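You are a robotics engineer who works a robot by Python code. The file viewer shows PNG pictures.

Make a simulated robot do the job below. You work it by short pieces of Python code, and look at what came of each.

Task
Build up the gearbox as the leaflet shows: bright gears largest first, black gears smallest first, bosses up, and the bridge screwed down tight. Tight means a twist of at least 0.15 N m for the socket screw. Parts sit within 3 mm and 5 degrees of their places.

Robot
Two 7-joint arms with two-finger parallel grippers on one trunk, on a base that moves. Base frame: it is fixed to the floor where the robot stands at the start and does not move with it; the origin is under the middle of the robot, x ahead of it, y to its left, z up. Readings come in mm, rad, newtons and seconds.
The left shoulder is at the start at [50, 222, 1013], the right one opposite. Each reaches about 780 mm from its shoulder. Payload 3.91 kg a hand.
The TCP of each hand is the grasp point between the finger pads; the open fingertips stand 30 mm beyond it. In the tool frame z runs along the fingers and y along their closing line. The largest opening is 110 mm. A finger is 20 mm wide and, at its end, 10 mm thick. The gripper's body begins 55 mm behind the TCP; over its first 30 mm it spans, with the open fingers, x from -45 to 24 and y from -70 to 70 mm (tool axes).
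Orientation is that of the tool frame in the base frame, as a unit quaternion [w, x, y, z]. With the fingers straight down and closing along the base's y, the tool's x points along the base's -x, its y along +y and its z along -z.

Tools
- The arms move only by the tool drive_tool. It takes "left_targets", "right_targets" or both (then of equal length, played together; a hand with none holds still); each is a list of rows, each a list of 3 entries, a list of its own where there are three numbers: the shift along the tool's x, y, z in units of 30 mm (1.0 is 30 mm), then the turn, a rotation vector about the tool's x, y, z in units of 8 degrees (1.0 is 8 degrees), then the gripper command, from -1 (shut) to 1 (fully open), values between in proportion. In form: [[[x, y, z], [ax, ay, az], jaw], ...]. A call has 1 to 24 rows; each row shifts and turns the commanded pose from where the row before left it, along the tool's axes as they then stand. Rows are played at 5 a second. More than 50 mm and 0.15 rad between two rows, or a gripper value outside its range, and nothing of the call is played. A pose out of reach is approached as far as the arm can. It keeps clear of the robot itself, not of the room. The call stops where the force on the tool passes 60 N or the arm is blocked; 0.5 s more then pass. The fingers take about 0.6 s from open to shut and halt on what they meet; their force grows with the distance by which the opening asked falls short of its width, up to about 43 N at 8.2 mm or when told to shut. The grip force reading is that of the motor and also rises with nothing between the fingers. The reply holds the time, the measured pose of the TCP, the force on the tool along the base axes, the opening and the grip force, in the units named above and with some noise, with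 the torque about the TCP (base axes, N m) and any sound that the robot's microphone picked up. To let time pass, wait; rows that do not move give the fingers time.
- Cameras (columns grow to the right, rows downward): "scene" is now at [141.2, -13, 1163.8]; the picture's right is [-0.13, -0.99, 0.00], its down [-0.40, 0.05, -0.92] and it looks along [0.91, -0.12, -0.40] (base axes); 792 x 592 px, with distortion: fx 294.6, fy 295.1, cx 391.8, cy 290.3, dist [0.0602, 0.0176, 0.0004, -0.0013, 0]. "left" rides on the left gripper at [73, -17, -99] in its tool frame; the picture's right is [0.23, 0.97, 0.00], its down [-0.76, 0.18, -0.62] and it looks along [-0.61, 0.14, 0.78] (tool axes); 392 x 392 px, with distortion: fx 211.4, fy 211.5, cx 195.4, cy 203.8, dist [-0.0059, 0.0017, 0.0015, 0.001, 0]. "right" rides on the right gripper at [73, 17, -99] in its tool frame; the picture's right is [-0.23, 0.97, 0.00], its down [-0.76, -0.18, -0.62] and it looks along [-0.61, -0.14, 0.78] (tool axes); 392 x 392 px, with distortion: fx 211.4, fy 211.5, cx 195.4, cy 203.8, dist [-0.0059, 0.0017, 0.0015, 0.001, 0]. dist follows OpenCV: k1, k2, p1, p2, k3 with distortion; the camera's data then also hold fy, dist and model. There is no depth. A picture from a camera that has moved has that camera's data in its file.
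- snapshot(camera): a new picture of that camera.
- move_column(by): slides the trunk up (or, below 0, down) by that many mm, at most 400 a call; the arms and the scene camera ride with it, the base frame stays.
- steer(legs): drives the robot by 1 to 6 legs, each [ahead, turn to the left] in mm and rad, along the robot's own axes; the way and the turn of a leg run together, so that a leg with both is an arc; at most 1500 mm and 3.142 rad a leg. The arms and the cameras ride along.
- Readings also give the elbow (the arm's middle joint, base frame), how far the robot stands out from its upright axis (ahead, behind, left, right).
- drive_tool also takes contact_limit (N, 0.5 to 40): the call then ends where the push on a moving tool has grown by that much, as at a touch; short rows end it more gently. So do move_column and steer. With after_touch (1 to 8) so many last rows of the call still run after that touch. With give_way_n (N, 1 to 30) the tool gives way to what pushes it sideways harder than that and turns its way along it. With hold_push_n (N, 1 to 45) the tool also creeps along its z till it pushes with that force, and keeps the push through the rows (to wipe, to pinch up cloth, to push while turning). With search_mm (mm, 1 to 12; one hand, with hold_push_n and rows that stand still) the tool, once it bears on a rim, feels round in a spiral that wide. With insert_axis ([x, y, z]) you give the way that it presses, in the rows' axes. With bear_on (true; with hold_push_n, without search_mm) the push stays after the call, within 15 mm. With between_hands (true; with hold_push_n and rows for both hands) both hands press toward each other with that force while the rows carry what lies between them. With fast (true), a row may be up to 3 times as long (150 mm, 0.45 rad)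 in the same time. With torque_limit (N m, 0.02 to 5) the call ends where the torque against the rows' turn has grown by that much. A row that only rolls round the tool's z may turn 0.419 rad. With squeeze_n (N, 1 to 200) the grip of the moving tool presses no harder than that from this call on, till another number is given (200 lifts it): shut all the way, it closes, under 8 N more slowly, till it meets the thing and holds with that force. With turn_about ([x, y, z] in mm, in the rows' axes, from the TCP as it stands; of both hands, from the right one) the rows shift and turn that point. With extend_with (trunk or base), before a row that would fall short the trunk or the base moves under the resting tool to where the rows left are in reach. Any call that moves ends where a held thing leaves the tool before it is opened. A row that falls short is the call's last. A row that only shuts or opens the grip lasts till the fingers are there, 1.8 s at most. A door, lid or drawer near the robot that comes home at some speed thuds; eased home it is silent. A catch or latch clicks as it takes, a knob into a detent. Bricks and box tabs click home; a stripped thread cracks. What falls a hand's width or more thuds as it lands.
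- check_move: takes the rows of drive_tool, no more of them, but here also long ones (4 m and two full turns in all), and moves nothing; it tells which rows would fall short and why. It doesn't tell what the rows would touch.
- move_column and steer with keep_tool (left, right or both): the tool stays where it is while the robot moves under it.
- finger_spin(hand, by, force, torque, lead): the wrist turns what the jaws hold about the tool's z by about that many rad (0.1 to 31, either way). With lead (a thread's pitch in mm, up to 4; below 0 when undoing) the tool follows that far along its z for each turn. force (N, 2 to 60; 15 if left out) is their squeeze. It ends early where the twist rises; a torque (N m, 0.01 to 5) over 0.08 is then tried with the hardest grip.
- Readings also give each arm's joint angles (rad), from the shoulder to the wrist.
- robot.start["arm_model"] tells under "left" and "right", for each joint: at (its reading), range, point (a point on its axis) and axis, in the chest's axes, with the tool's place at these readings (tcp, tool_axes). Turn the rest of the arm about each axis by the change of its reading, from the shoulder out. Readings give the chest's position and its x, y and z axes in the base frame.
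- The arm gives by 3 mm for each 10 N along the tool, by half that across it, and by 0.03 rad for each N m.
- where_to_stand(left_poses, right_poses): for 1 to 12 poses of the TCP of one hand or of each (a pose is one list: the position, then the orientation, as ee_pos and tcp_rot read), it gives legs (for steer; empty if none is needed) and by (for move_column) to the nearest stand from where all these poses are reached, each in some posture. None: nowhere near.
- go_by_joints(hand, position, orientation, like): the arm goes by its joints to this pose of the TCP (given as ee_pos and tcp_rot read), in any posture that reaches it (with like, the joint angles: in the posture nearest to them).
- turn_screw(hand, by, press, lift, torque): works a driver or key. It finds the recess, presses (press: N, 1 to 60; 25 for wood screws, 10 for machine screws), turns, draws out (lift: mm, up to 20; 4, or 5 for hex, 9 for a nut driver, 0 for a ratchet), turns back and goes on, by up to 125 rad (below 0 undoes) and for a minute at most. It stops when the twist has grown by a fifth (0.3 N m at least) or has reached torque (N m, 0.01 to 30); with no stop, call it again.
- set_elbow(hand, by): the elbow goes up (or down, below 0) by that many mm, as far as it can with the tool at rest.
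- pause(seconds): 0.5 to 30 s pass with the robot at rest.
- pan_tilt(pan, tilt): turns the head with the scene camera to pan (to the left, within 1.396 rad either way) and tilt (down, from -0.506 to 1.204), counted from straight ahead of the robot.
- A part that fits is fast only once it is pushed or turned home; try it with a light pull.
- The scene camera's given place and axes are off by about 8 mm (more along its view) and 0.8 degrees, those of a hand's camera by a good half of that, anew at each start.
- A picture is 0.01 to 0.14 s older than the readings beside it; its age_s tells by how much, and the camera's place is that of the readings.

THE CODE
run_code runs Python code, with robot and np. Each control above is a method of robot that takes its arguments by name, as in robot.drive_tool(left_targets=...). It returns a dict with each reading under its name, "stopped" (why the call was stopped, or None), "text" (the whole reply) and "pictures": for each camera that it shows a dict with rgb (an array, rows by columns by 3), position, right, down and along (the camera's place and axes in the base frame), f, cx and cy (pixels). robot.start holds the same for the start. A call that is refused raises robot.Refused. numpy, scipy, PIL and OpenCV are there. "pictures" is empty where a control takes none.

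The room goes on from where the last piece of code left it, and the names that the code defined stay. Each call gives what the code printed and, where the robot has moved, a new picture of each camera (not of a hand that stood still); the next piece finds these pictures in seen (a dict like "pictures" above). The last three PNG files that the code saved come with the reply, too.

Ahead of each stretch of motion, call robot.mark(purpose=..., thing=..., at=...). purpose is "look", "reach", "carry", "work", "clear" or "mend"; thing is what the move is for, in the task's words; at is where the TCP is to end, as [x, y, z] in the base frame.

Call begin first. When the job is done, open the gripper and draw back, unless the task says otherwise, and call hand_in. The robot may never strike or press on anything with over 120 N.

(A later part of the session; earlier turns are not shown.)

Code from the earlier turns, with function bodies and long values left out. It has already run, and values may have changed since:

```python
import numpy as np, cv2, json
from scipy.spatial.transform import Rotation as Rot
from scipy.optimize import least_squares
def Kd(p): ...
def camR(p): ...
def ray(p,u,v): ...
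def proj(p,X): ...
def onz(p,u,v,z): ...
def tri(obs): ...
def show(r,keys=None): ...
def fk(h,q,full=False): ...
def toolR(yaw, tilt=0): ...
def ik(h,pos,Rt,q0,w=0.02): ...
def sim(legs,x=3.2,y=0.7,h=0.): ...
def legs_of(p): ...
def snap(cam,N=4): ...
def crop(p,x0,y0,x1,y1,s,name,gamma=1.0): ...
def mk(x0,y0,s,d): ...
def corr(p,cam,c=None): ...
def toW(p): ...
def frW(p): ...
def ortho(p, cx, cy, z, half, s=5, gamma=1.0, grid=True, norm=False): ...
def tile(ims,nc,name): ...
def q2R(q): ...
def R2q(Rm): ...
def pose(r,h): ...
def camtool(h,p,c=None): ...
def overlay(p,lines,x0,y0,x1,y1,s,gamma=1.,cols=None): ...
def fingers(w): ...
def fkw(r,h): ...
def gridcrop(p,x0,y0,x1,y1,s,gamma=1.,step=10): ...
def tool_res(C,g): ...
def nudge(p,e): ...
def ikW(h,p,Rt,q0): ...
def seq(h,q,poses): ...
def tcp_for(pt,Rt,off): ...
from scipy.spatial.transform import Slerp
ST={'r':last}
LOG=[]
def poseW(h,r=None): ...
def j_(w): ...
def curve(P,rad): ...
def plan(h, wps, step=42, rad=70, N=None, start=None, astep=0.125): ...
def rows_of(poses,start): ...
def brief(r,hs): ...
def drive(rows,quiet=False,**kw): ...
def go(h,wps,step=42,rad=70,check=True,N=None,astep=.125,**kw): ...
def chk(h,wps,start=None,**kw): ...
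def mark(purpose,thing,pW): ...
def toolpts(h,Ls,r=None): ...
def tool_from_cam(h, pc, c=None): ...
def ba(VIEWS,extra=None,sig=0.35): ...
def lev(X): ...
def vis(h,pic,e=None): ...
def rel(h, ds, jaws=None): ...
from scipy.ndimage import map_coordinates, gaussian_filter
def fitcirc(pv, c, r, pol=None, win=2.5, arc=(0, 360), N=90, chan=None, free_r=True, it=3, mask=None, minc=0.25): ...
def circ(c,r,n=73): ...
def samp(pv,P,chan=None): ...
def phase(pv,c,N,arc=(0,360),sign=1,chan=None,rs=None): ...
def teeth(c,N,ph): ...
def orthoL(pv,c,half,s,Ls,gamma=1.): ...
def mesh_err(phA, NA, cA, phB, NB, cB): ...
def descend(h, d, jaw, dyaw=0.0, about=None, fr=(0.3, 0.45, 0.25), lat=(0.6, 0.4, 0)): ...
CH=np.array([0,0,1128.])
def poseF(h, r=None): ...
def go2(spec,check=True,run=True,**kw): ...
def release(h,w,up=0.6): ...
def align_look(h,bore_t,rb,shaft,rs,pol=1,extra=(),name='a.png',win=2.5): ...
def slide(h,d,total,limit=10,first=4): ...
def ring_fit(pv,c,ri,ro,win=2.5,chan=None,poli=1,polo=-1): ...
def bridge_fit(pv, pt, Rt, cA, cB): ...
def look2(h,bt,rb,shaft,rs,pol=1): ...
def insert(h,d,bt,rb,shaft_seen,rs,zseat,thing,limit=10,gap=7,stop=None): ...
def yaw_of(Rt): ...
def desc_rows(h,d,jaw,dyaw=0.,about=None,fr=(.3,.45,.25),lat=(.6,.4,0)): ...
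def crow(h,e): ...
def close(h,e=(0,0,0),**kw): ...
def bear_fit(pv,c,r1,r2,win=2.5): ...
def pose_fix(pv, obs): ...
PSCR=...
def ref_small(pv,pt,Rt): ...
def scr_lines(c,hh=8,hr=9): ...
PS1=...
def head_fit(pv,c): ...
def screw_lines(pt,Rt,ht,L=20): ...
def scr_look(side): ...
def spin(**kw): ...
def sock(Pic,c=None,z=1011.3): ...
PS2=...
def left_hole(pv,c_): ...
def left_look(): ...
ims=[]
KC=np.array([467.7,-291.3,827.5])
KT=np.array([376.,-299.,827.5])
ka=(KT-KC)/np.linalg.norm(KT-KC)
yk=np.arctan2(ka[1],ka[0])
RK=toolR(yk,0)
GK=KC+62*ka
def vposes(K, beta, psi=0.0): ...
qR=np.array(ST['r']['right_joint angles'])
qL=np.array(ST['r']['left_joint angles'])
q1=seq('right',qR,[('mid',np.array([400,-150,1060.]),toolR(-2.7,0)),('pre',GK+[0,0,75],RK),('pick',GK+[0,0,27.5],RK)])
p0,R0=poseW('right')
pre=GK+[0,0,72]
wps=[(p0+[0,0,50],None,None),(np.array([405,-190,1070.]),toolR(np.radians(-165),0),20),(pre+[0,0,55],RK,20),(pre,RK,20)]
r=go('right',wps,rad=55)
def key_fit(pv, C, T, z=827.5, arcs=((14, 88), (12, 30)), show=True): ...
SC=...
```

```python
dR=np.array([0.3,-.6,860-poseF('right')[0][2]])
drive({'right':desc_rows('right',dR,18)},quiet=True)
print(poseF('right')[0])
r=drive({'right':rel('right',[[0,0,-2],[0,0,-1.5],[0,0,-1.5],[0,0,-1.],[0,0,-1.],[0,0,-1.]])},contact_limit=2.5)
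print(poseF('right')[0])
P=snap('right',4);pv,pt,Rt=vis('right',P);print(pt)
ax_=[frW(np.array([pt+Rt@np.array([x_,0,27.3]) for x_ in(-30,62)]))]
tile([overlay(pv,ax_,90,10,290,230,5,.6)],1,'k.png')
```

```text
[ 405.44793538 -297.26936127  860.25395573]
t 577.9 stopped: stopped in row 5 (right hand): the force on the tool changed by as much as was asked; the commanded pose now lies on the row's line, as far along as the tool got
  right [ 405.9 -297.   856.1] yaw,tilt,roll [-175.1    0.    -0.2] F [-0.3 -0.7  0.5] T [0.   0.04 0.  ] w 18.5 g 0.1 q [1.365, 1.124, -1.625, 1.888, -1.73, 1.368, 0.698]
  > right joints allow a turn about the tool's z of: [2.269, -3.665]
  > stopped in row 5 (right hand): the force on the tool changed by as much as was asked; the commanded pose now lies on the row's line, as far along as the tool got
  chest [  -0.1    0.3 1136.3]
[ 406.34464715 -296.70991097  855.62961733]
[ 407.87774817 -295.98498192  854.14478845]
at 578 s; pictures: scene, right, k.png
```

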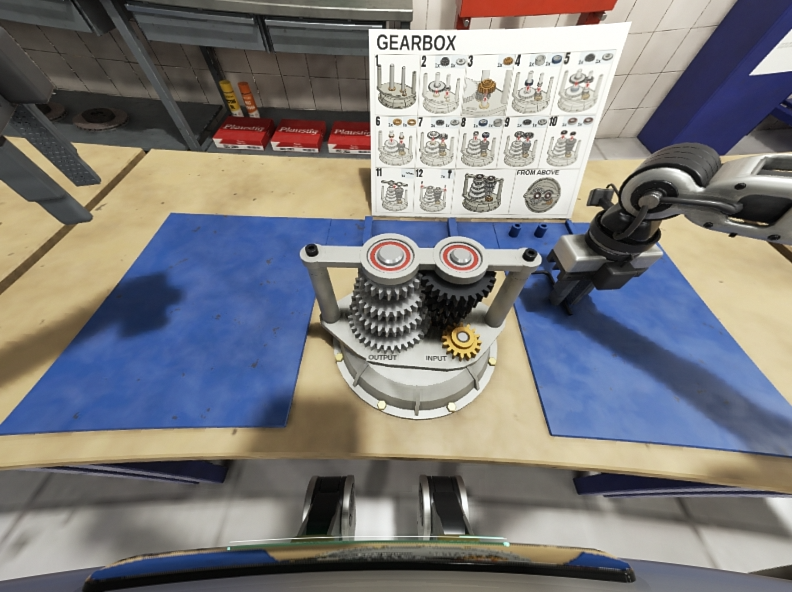

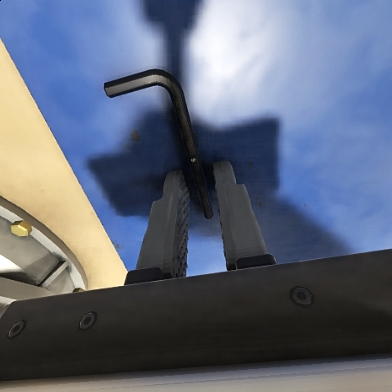

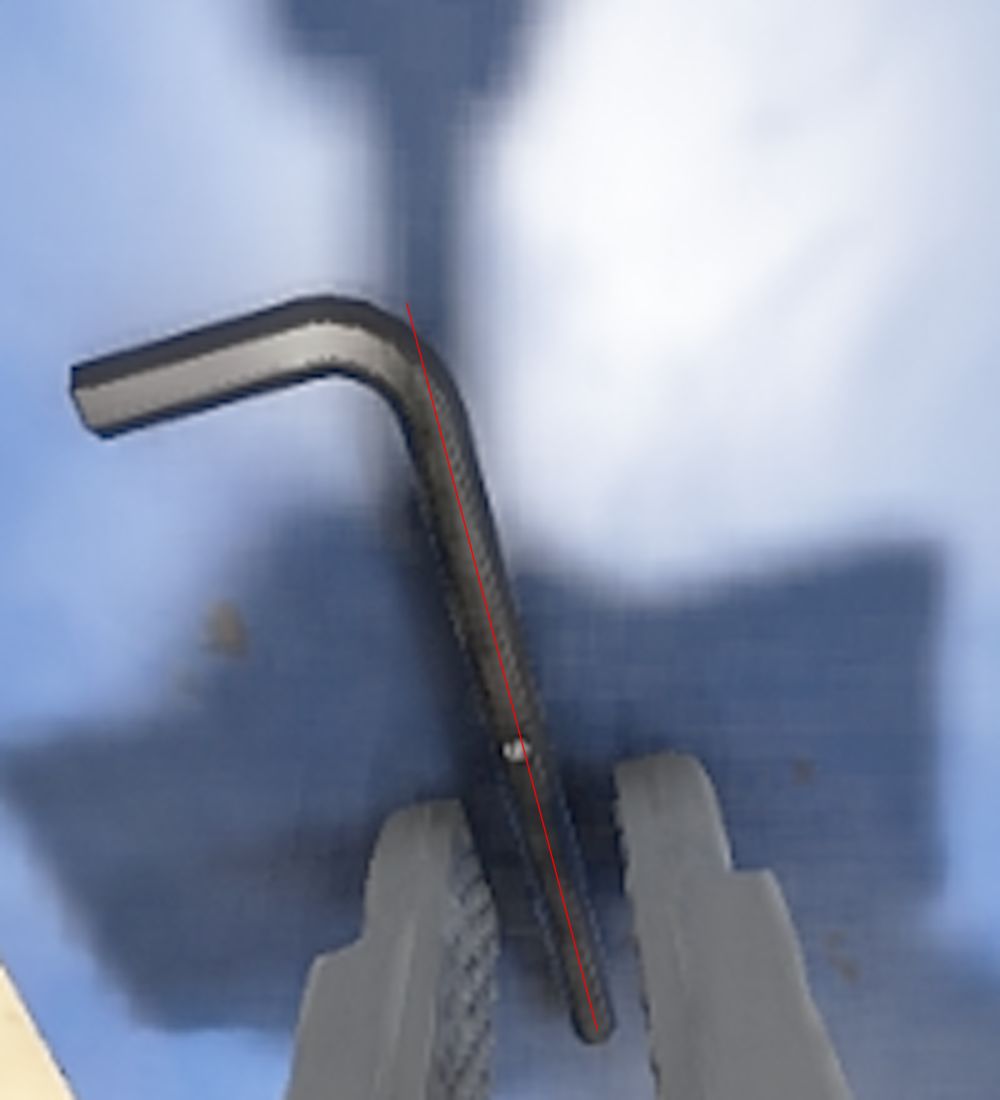

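```python
r=close('right')
ZKEY=poseF('right')[0].copy();PKEY=poseW('right')
P=snap('right',4);pv,pt,Rt=vis('right',P);print(pt);PK0=P
def key_model(C,a,b,n=None):
    # outline of the key in its plane: both edges
    out=[]
    for o in(-3.4,3.4):
        th=np.radians(np.linspace(0,90,12));R_=10.5
        arc=[C+R_*a+R_*b-(R_+o)*(np.cos(t)*b+np.sin(t)*a) for t in th]
        out.append(frW(np.array([C+92*a-o*b]+arc+[C+33.5*b-o*a])))
    out.append(np.array([out[0][0],out[1][0]]));out.append(np.array([out[0][-1],out[1][-1]]));return out
KR=np.array([61.,0,27.])
tile([overlay(pv,key_model(pt+Rt@KR,-Rt[:,0],-Rt[:,1]),90,40,290,230,6,.6)],1,'k.png')
```

```text
t 578.9 stopped: None
  right [ 406.6 -295.   854.3] yaw,tilt,roll [-175.1    0.    -0.2] F [-0.8 -0.5  0.9] T [ 0.04 -0.02 -0.02] w 5.5 g 42.9 q [1.365, 1.122, -1.625, 1.89, -1.73, 1.368, 0.702]
  > right joints allow a turn about the tool's z of: [2.269, -3.665]
  chest [   0.     0.2 1136.4]
[ 408.11085285 -295.19642536  854.86859423]
at 579 s; pictures: scene, right, k.png
```

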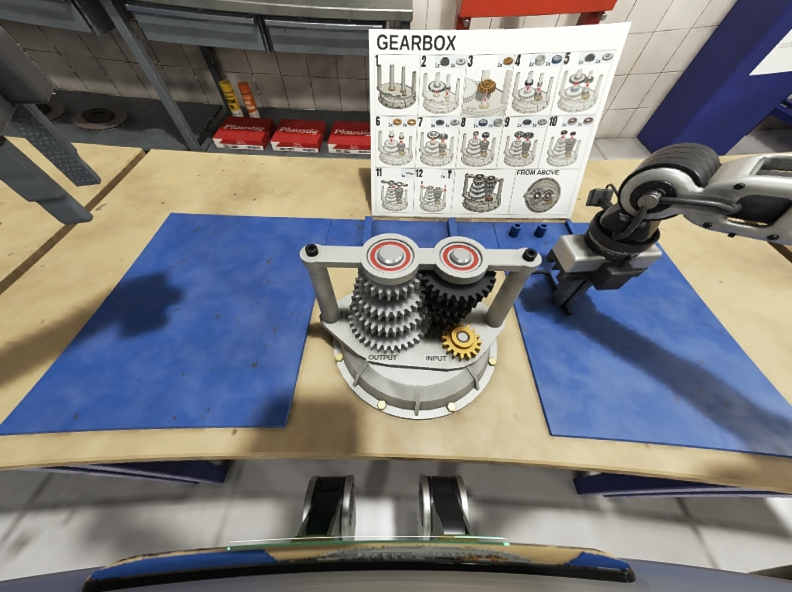

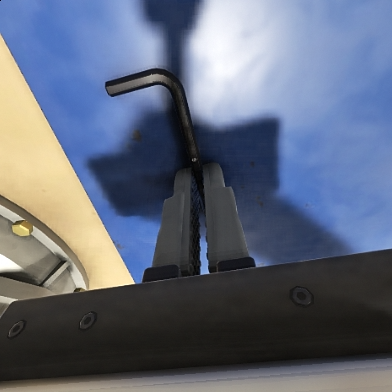

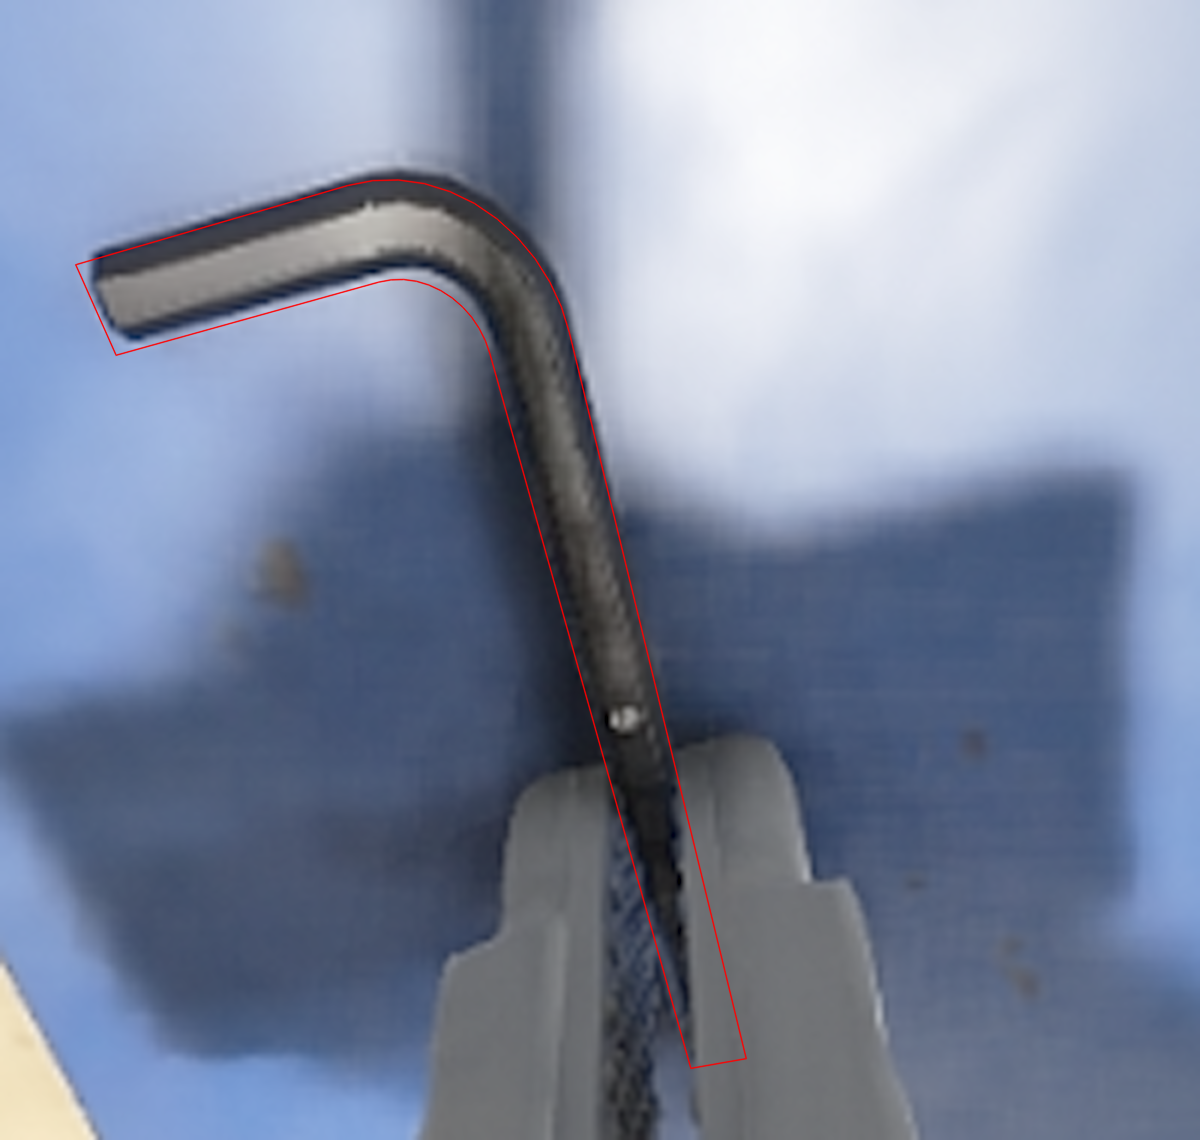

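```python
KR=np.array([61.8,0,27.])
KV=np.array([415,-30,1110.])
pR,RR,pL,RL=vposes(KV,np.radians(45))
p0,R0=poseW('right');Rmid=Slerp([0,1],Rot.from_matrix([R0,RR]))(.6).as_matrix()
wR=[(p0+[0,0,90],None,None),(np.array([415,-255,1080.]),Rmid,None),(pR,RR,None)]
pl0,Rl0=poseW('left')
wL=[(np.array([405,150,1160.]),Slerp([0,1],Rot.from_matrix([Rl0,RL]))(.65).as_matrix(),30),(pL-58*RL[:,2],RL,26)]
mark('carry','hex key',pR)
r=go2({'right':(wR,dict(rad=70,step=36,astep=.12)),'left':(wL,dict(rad=70))})
if r is not None:
    PRv=snap('right',4);PLv=snap('left',4);SC=snap('scene',4)
    pv,pt,Rt=vis('right',PRv);pvl,ptl,Rtl=vis('left',PLv)
    C=pt+Rt@KR;print('corner in left tool',(Rtl.T@(C-ptl)).round(2),'a',(Rtl.T@-Rt[:,0]).round(3),'b',(Rtl.T@-Rt[:,1]).round(3))
    Ls=key_model(C,-Rt[:,0],-Rt[:,1])
    tile([overlay(pv,Ls,60,0,300,240,3.4,.7),overlay(pvl,Ls,90,60,310,280,3.7,.7)],2,'k.png')
```

```text
rows {'right': 18, 'left': 13}
t 583.1 stopped: None
  right [ 415.7  -96.  1085.4] yaw,tilt,roll [-89.9 -44.9   0.1] F [-0.1  0.4 -0.4] T [-0.05  0.01  0.02] w 5.5 g 43.0 q [1.48, 0.909, -1.187, 1.892, -1.091, 1.223, -0.602]
  left [ 414.2   12.2 1150.4] yaw,tilt,roll [  0.3   0.1 -44.9] F [-0.3 -0.2 -0.4] T [ 0.   -0.01  0.03] w 26.1 g 0.0 q [2.025, 0.679, -1.67, 1.784, 2.339, -0.986, 1.014]
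  > left joints allow a turn about the tool's z of: [4.189, -2.269]
  > right joints allow a turn about the tool's z of: [4.363, -2.443]
  chest [  -0.2   -0.4 1140.1]
corner in left tool [-3.8  -1.08 57.75] a [ 0.002 -0.002  1.   ] b [ 1.     0.003 -0.002]
at 583 s; pictures: scene, right, left, k.png
```

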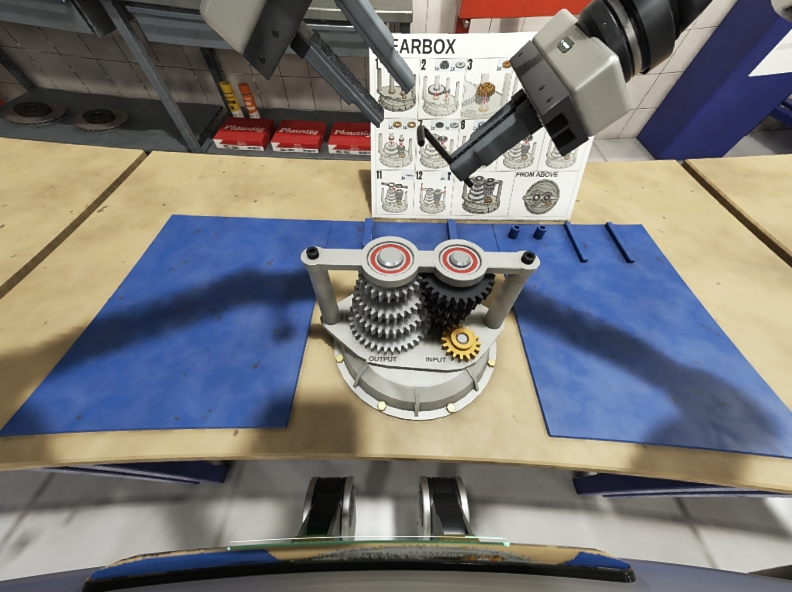

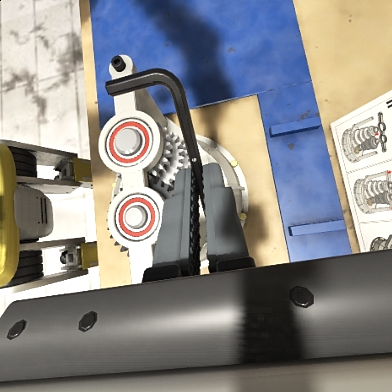

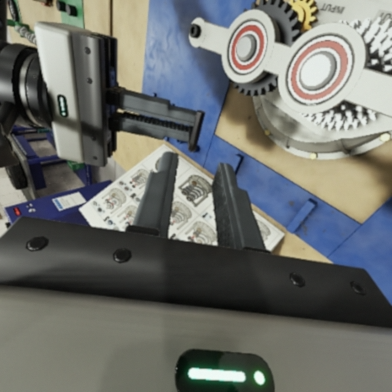

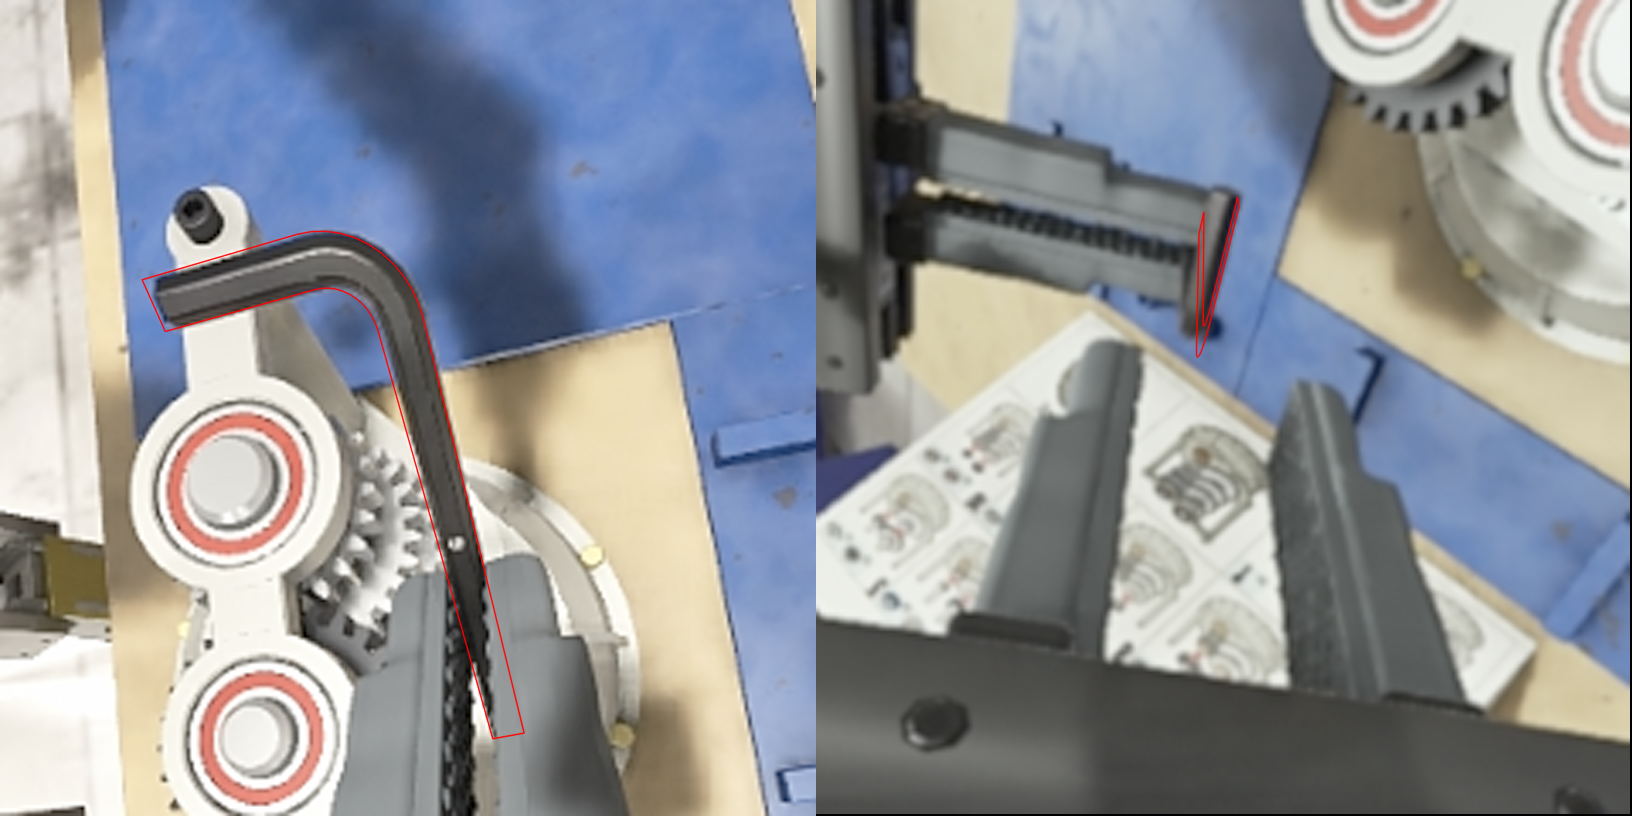

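```python
Rl=poseW('left')[1];d=Rl@np.array([-1.3,-2.2,55.5])
mark('reach','hex key',poseW('left')[0]+d)
r=drive({'left':rel('left',[Rl@np.array([-.9,-1.5,14]),Rl@np.array([-.4,-.7,24]),Rl@np.array([0,0,13]),Rl@np.array([0,0,4.5])],[25,23,21,20])})
def fing_lines(ptl,Rtl,w):
    out=[]
    for sy in(-1,1):
        for y_ in(w/2,w/2+10):
            out.append(frW(np.array([ptl+Rtl@np.array([x_,sy*y_,z_]) for x_,z_ in((-10,-20),(-10,30),(10,30),(10,-20))])))
    return out
def vlook(name='k.png'):
    PRv=snap('right',4);PLv=snap('left',4)
    pv,pt,Rt=vis('right',PRv);pvl,ptl,Rtl=vis('left',PLv)
    C=pt+Rt@KR;print('corner in left tool',(Rtl.T@(C-ptl)).round(2),'a',(Rtl.T@-Rt[:,0]).round(3),'b',(Rtl.T@-Rt[:,1]).round(3))
    Ls=key_model(C,-Rt[:,0],-Rt[:,1]);Fl=fing_lines(ptl,Rtl,ST['r']['left_gripper_width'])
    tile([overlay(pv,Fl[:2],80,0,260,200,4.5,.7),overlay(pvl,Ls,120,100,270,260,5.5,.7)],2,name)
    return pv,pt,Rt,pvl,ptl,Rtl
pv,pt,Rt,pvl,ptl,Rtl=vlook()
```

```text
t 584.4 stopped: None
  left [ 417.4  -27.1 1113.8] yaw,tilt,roll [  0.1   0.1 -44.8] F [ 0.3 -0.7  0.5] T [-0.03  0.05  0.01] w 20.1 g 0.1 q [1.977, 0.569, -1.695, 1.766, 2.272, -0.888, 1.065]
  > left joints allow a turn about the tool's z of: [4.189, -2.269]
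  chest [  -0.    -0.2 1132.9]
corner in left tool [-0.39 -0.28  5.62] a [ 0.005 -0.005  1.   ] b [ 1.     0.003 -0.005]
at 584 s; pictures: scene, left, k.png
```

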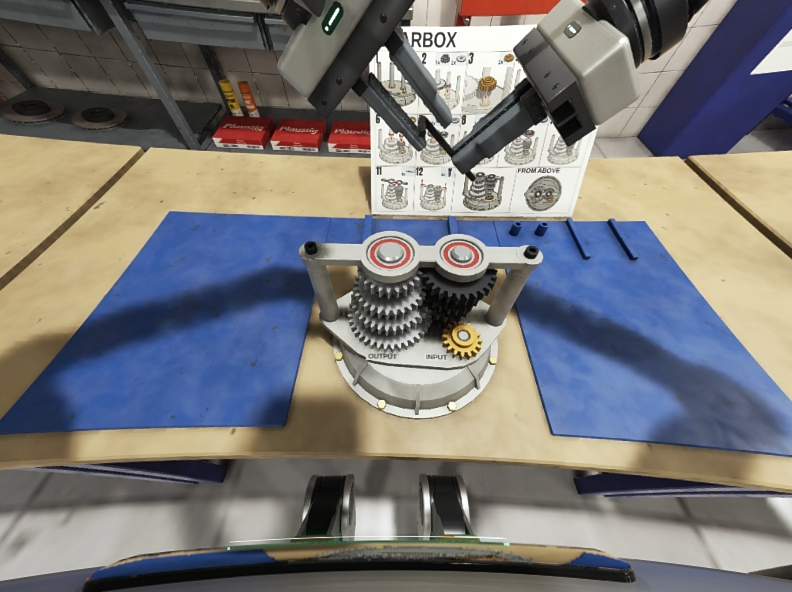

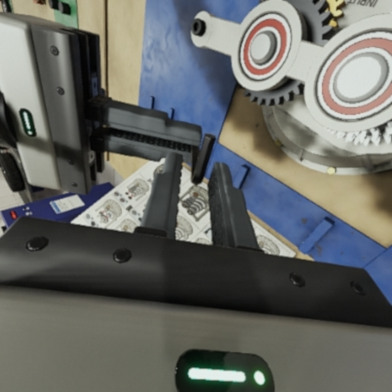

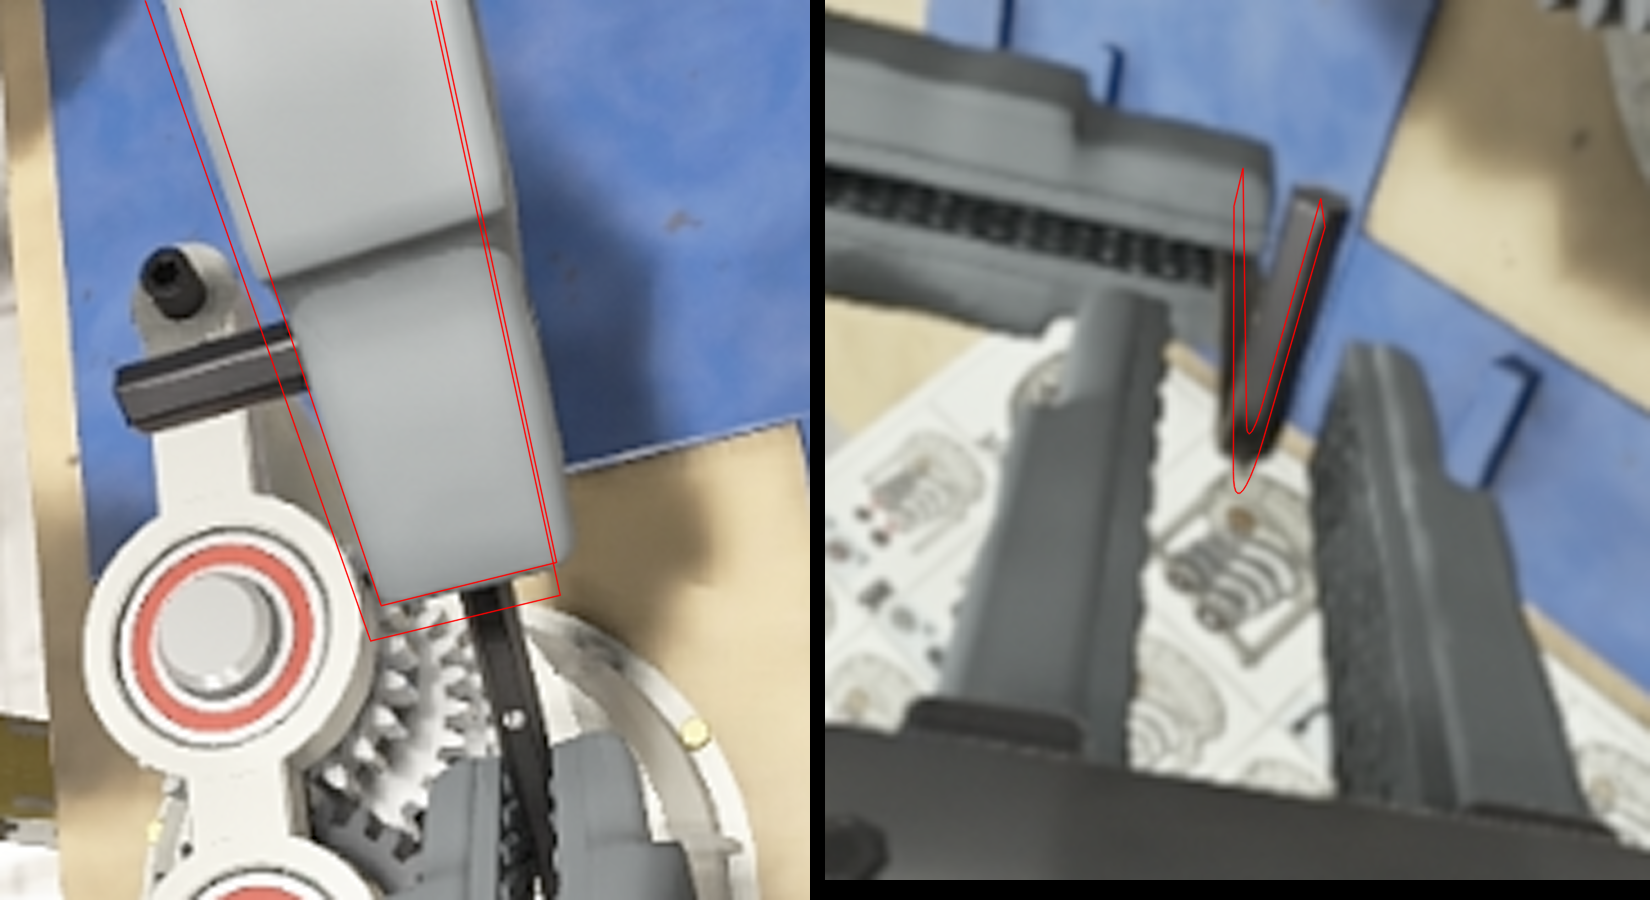

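```python
Rl=poseW('left')[1]
r=drive({'left':rel('left',[Rl@np.array([1.3,-.2,2.5]),[0,0,0]],[17,13])},quiet=True)
pv,pt,Rt,pvl,ptl,Rtl=vlook()
brief(r,['left','right'])
```

```text
corner in left tool [-1.7   1.53  2.89] a [ 0.005 -0.005  1.   ] b [ 1.     0.002 -0.005]
t 585.1 stopped: None
  left [ 417.4  -29.  1115.1] yaw,tilt,roll [  0.1   0.1 -44.8] F [ 0.4  0.4 -0.2] T [-0.04  0.01  0.04] w 13.2 g 0.1 q [1.977, 0.567, -1.696, 1.773, 2.267, -0.881, 1.072]
  right [ 415.5  -96.6 1085.3] yaw,tilt,roll [-89.9 -44.9   0.1] F [-0.2 -0.3 -0.7] T [-0.02 -0.05 -0.05] w 5.5 g 43.1 q [1.501, 0.908, -1.187, 1.885, -1.079, 1.236, -0.593]
  > left joints allow a turn about the tool's z of: [4.189, -2.269]
  chest [  -0.    -0.2 1132.8]
at 585 s; pictures: scene, left, k.png
```

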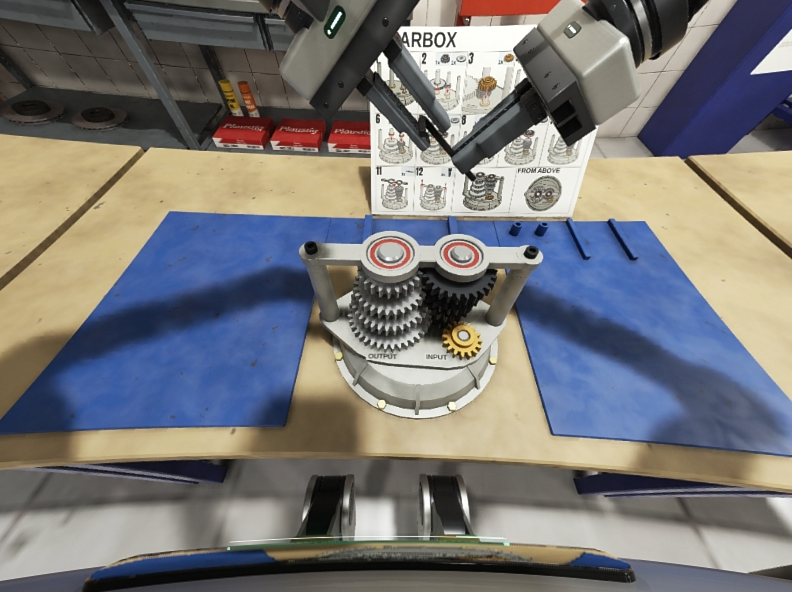

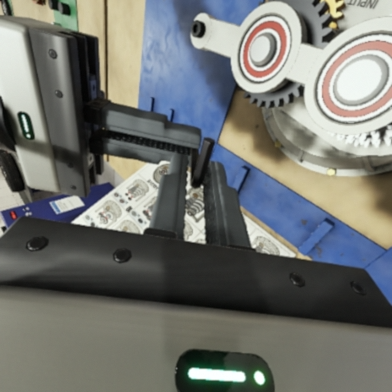

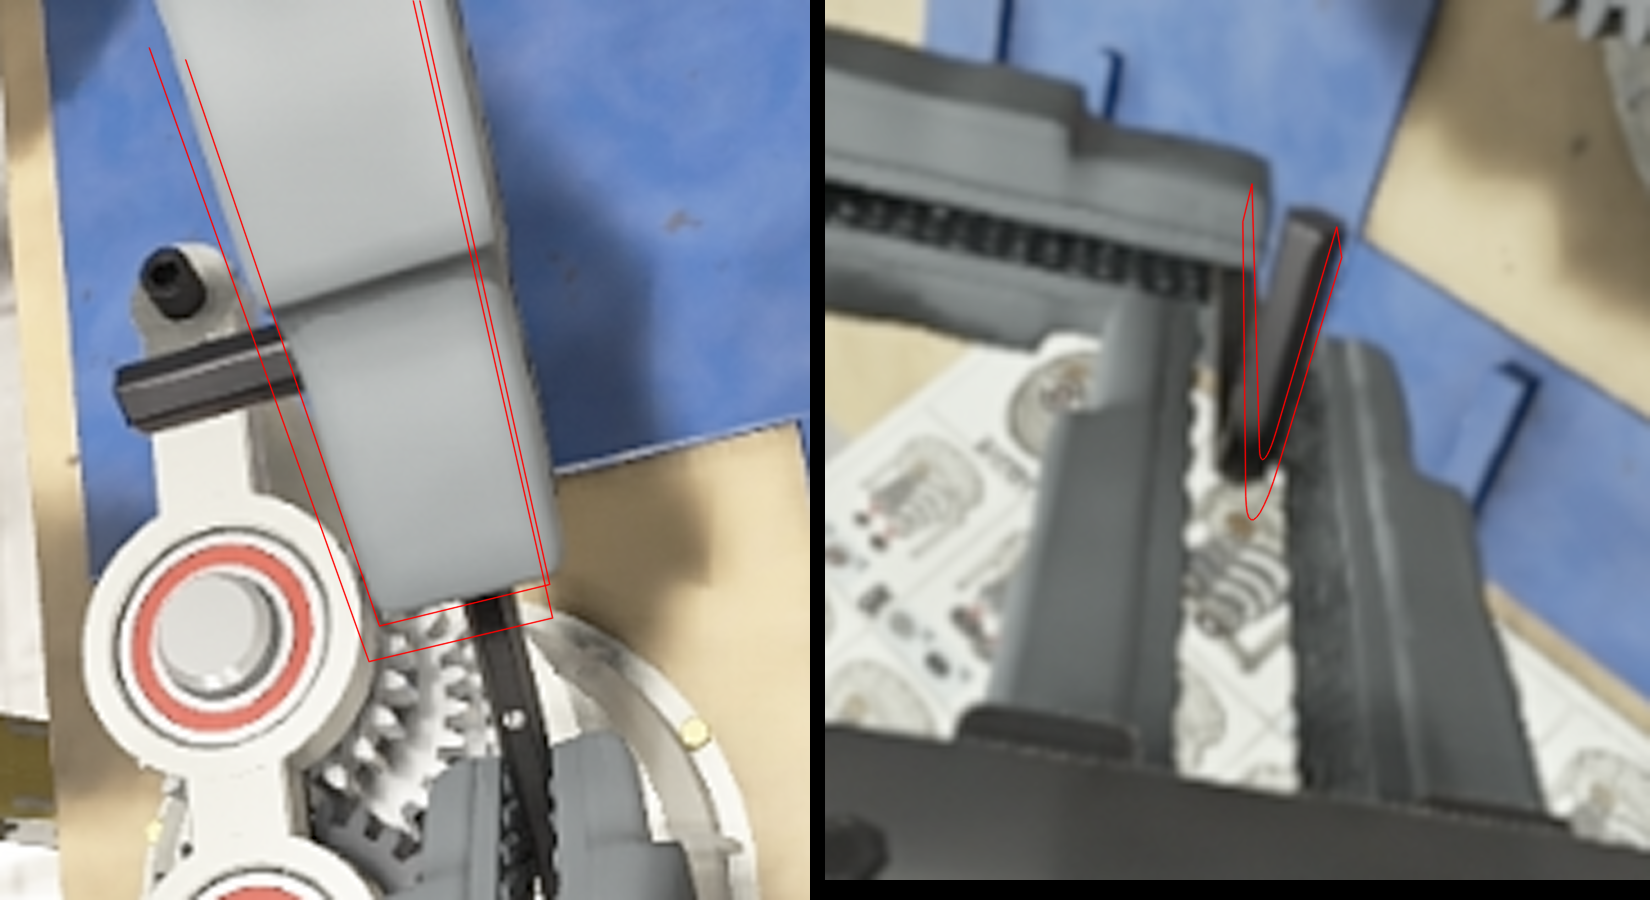

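```python
r=drive({'left':rel('left',[[0,0,0]]*3,[0,0,0])},squeeze_n=200)
brief(r,['right'])
HO={'L':poseW('left'),'R':poseW('right')}
if 3<r['left_gripper_width']<7.5 and r['left_grip_force']>35:
    mark('clear','hex key',poseW('right')[0]+[0,-230,30])
    r=drive({'right':rel('right',[[0,0,0]]*2,[24,24])});brief(r,['left'])
    pv,pt,Rt,pvl,ptl,Rtl=vlook()
    PVR=(pv,pt,Rt);PVL=(pvl,ptl,Rtl)
```

```text
t 586.1 stopped: None
  left [ 417.3  -28.8 1115.1] yaw,tilt,roll [  0.1   0.2 -45.2] F [-0.6  0.4  0. ] T [-0.19  0.01 -0.01] w 5.6 g 43.2 q [1.974, 0.569, -1.695, 1.775, 2.269, -0.878, 1.068]
  > left joints allow a turn about the tool's z of: [4.189, -2.269]
  chest [  -0.1   -0.1 1132.8]
t 586.1 stopped: None
  right [ 415.5  -96.4 1085.4] yaw,tilt,roll [-89.9 -45.1   0.1] F [-0.8 -0.5  0.7] T [ 0.15 -0.01 -0.02] w 5.5 g 43.0 q [1.503, 0.906, -1.187, 1.883, -1.077, 1.237, -0.593]
  > left joints allow a turn about the tool's z of: [4.189, -2.269]
  chest [  -0.1   -0.1 1132.8]
t 586.9 stopped: None
  right [ 415.6  -96.5 1085.4] yaw,tilt,roll [-89.9 -45.1   0.1] F [0.3 0.3 0.1] T [ 0.02 -0.    0.01] w 23.6 g 0.1 q [1.501, 0.906, -1.187, 1.883, -1.077, 1.237, -0.593]
  > right joints allow a turn about the tool's z of: [4.363, -2.443]
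  chest [  -0.    -0.2 1132.8]
t 586.9 stopped: None
  left [ 417.4  -29.  1115. ] yaw,tilt,roll [  0.1   0.1 -44.8] F [-0.7  0.7 -0.3] T [-0.01  0.01 -0.01] w 5.6 g 42.9 q [1.977, 0.565, -1.696, 1.773, 2.267, -0.881, 1.072]
  > right joints allow a turn about the tool's z of: [4.363, -2.443]
  chest [  -0.    -0.2 1132.8]
corner in left tool [-1.37  0.91  4.  ] a [ 0.005 -0.008  1.   ] b [ 1.    -0.001 -0.005]
at 587 s; pictures: scene, right, left, k.png
```

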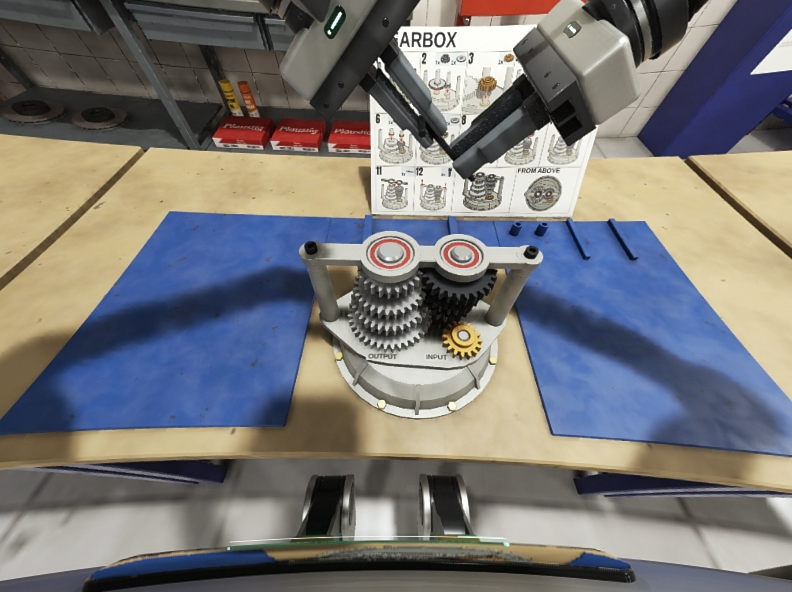

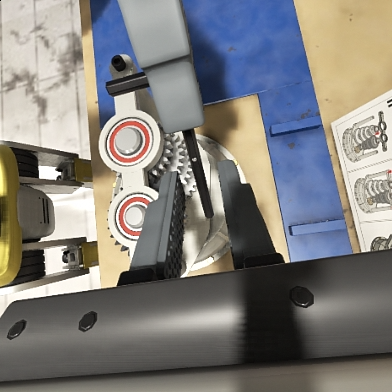

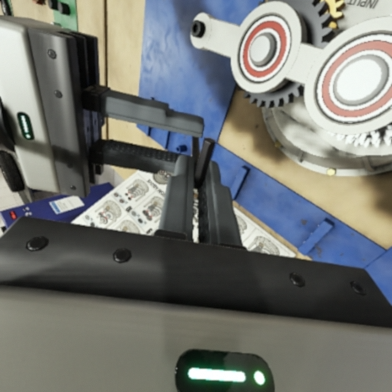

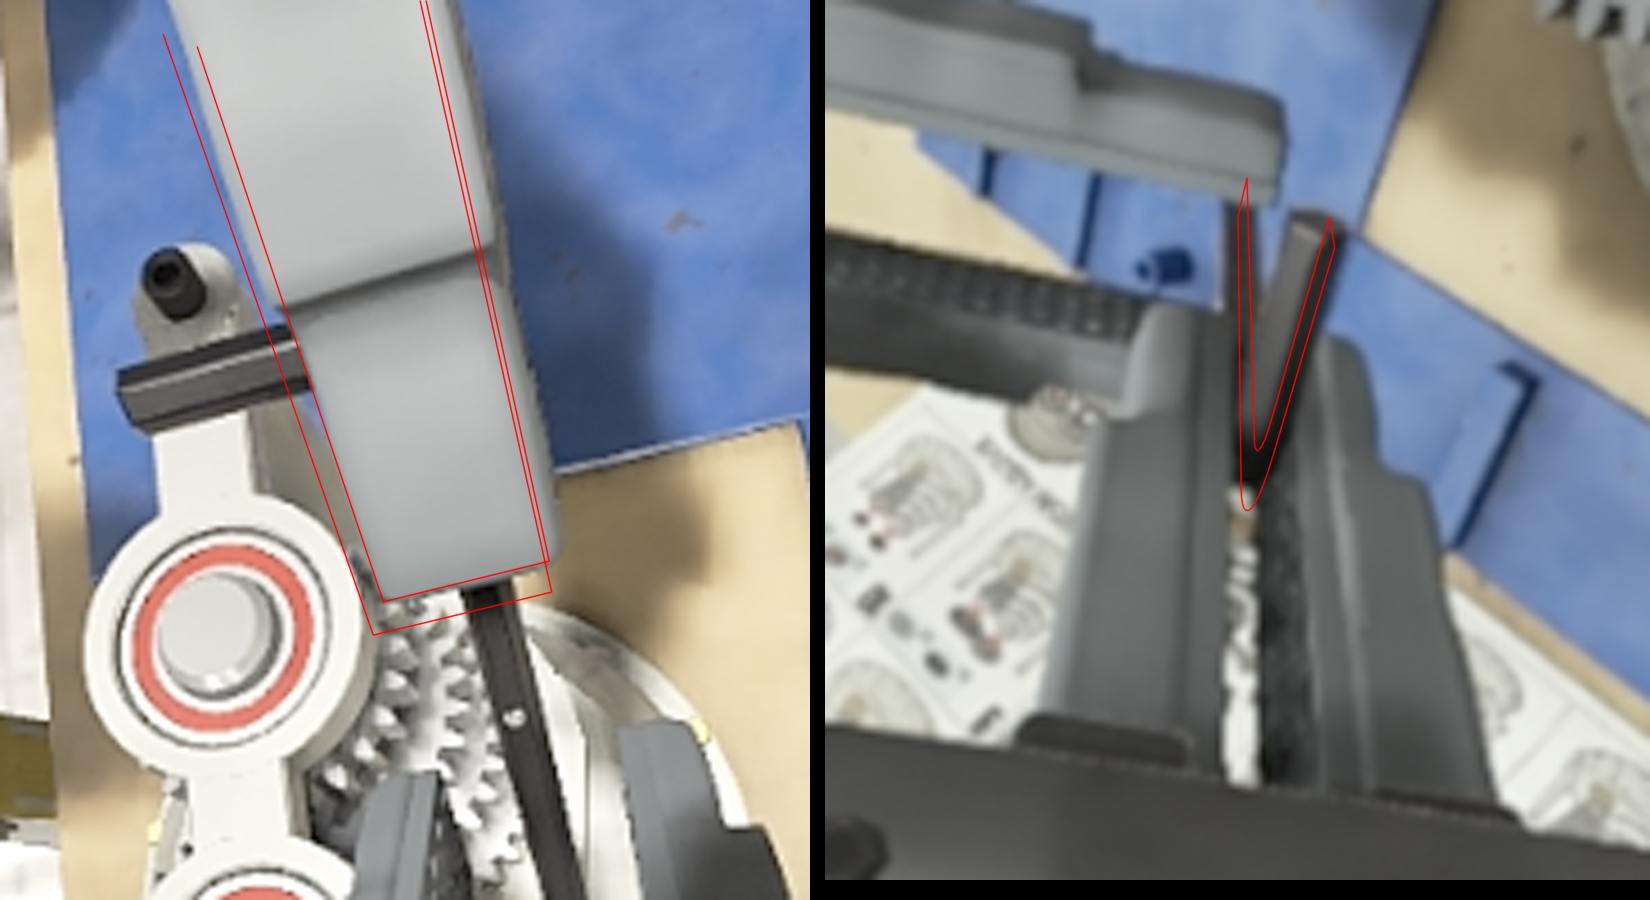

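```python
TIP=np.array([.3,0,96.])
p0,R0=poseW('right');WAIT=np.array([415,-310,1112.])
wR=[(p0-45*R0[:,2],None,None),(WAIT,None,None)]
RU=toolR(0,0);SL=np.array([346.5,82,1011.3]);SR=np.array([340.8,-156,1011.3])
hov=tcp_for(SL+[-1,-1,8],RU,TIP)
pl0,Rl0=poseW('left')
wL=[(pl0+[0,14,8],None,None),(np.array([365,62,1140.]),RU,None),(hov,RU,None)]
mark('carry','hex key',hov)
# the right fingers leave the key first
pr_,sr_=plan('right',wR,rad=40,N=11);pl_,sl_=plan('left',wL,rad=35,N=10,step=35)
rowsR=rows_of(pr_,sr_)+[[[0,0,0],[0,0,0],j_(24)]];rowsL=[[[0,0,0],[0,0,0],-1.]]*2+rows_of(pl_,sl_)
print([np.round(np.linalg.norm(x[1])*8,1) for x in rowsL])
c=robot.check_move(left_targets=rowsL,right_targets=rowsR)['text'];print(c)
if 'every row is in reach' in c:
    r=drive({'left':rowsL,'right':rowsR})
    PLv=snap('left',5);SC=snap('scene',4);pvl,ptl,Rtl=vis('left',PLv);s_=corr(SC,'scene')
    tipW=ptl+Rtl@TIP;print('tip',tipW,poseF('left')[0],ptl)
    Ls=[circ(tipW,3.2),circ(SL,6.5),circ(SL,3.5)]
    tile([overlay(pvl,Ls,160,105,230,185,10,.6),crop(SC,270,190,340,270,10,None,.8)],2,'k.png')
```

```text
[np.float64(0.0), np.float64(0.0), np.float64(0.0), np.float64(5.2), np.float64(6.2), np.float64(6.2), np.float64(6.2), np.float64(6.2), np.float64(6.2), np.float64(6.2), np.float64(2.4), np.float64(0.0)]
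every row is in reach
t 589.7 stopped: None
  left [ 344.9   80.9 1112.4] yaw,tilt,roll [ 0.2  0.1 -0.5] F [ 0.5 -0.  -0.7] T [-0.01 -0.04 -0.01] w 5.6 g 42.9 q [2.351, 0.517, -1.869, 1.925, 2.239, -1.466, 1.271]
  right [ 414.1 -307.2 1112.9] yaw,tilt,roll [-89.9 -45.1   0.1] F [0.3 0.6 0.1] T [ 0.   -0.03  0.  ] w 23.6 g 0.2 q [1.447, 1.262, -1.031, 1.58, -0.86, 1.67, -1.068]
  > left joints allow a turn about the tool's z of: [4.538, -2.269]
  > right joints allow a turn about the tool's z of: [4.189, -1.92]
  chest [   0.9   -0.6 1133.8]
tip [ 344.82271166   80.61259679 1015.51168658] [ 345.51810536   80.55639188 1112.5849527 ] [ 344.82055353   81.30155362 1111.50968309]
at 590 s; pictures: scene, right, left, k.png
```

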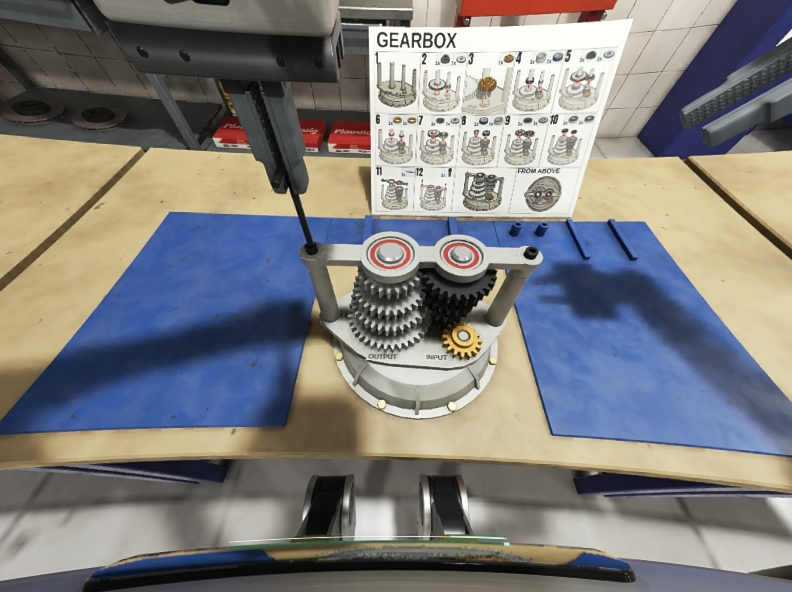

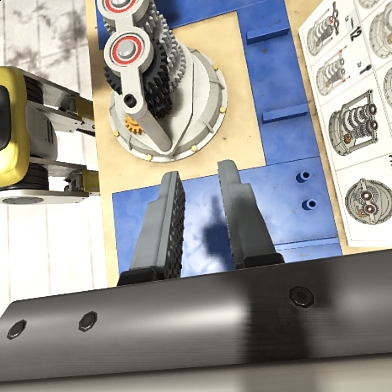

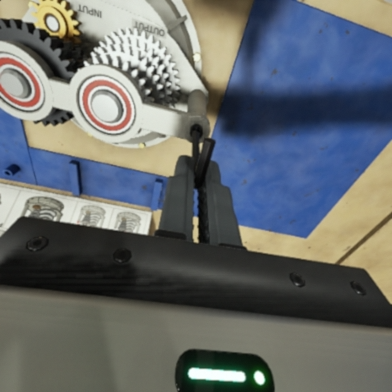

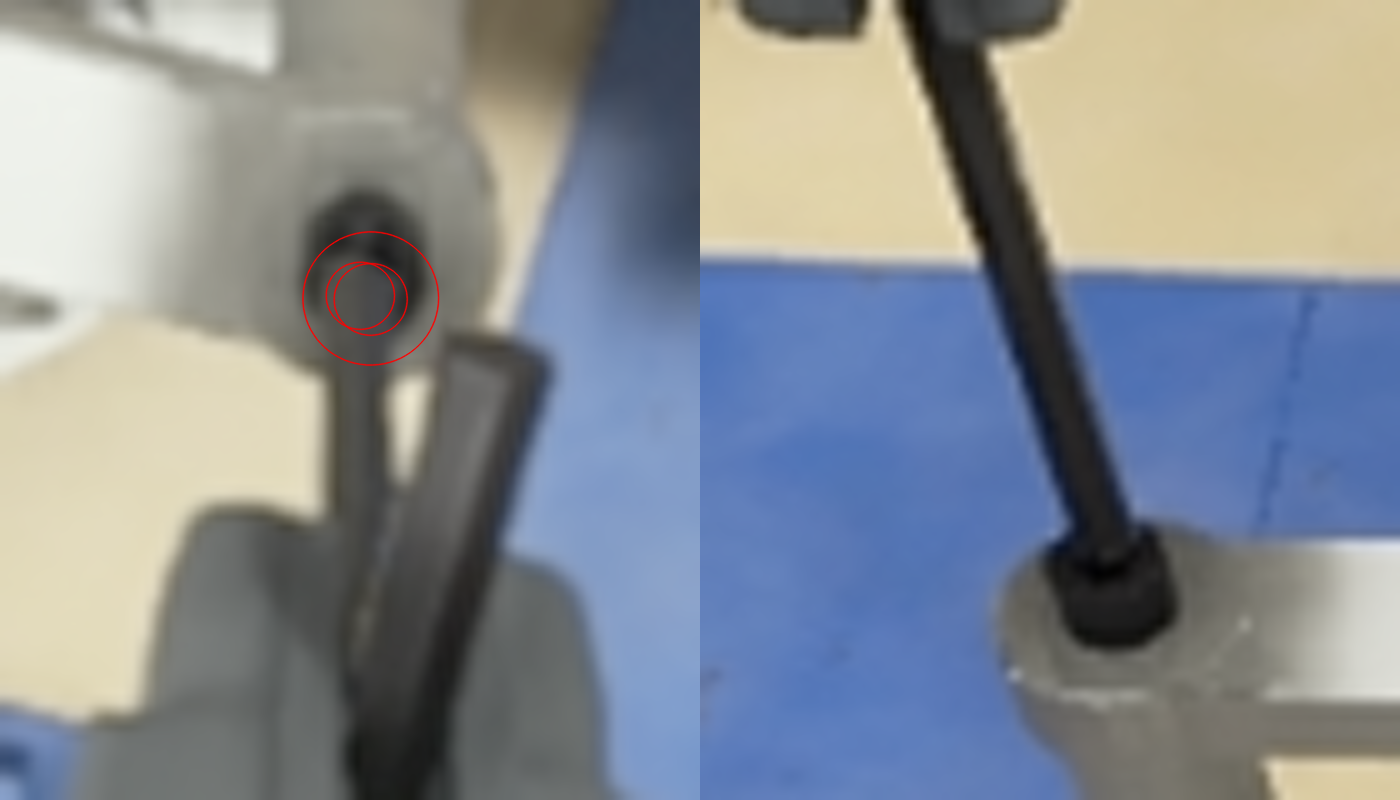

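```python
mark('work','socket screw',poseW('left')[0]-[0,0,9])
r=robot.turn_screw(hand='left',by=3.0,press=10,lift=5,torque=0.3);ST['r']=r;LOG.append(r);brief(r,['left'])
print(poseF('left')[0])
PLv=snap('left',5);SC=snap('scene',4);pvl,ptl,Rtl=vis('left',PLv)
tipW=ptl+Rtl@TIP;print('tip',tipW)
tile([overlay(pvl,[circ(tipW,3.2)],160,105,230,185,10,.6),crop(SC,270,190,340,270,10,None,.8)],2,'k.png')
```

```text
t 652.5 stopped: the bit has found no recess
  left [ 344.    80.3 1104.4] yaw,tilt,roll [-52.2   0.8   0.7] F [ 0.1  0.1 -0.3] T [-0.01  0.01  0.01] w 5.6 g 43.3 q [2.021, 0.553, -1.508, 1.953, 2.023, -1.691, 0.527]
  > turned: 0.0
  > stopped: the bit has found no recess
  chest [   0.8   -0.8 1133.7]
[ 344.69265136   80.20475408 1104.62965194]
tip [ 344.60352821   80.4196149  1008.23984533]
at 653 s; pictures: scene, left, k.png
```

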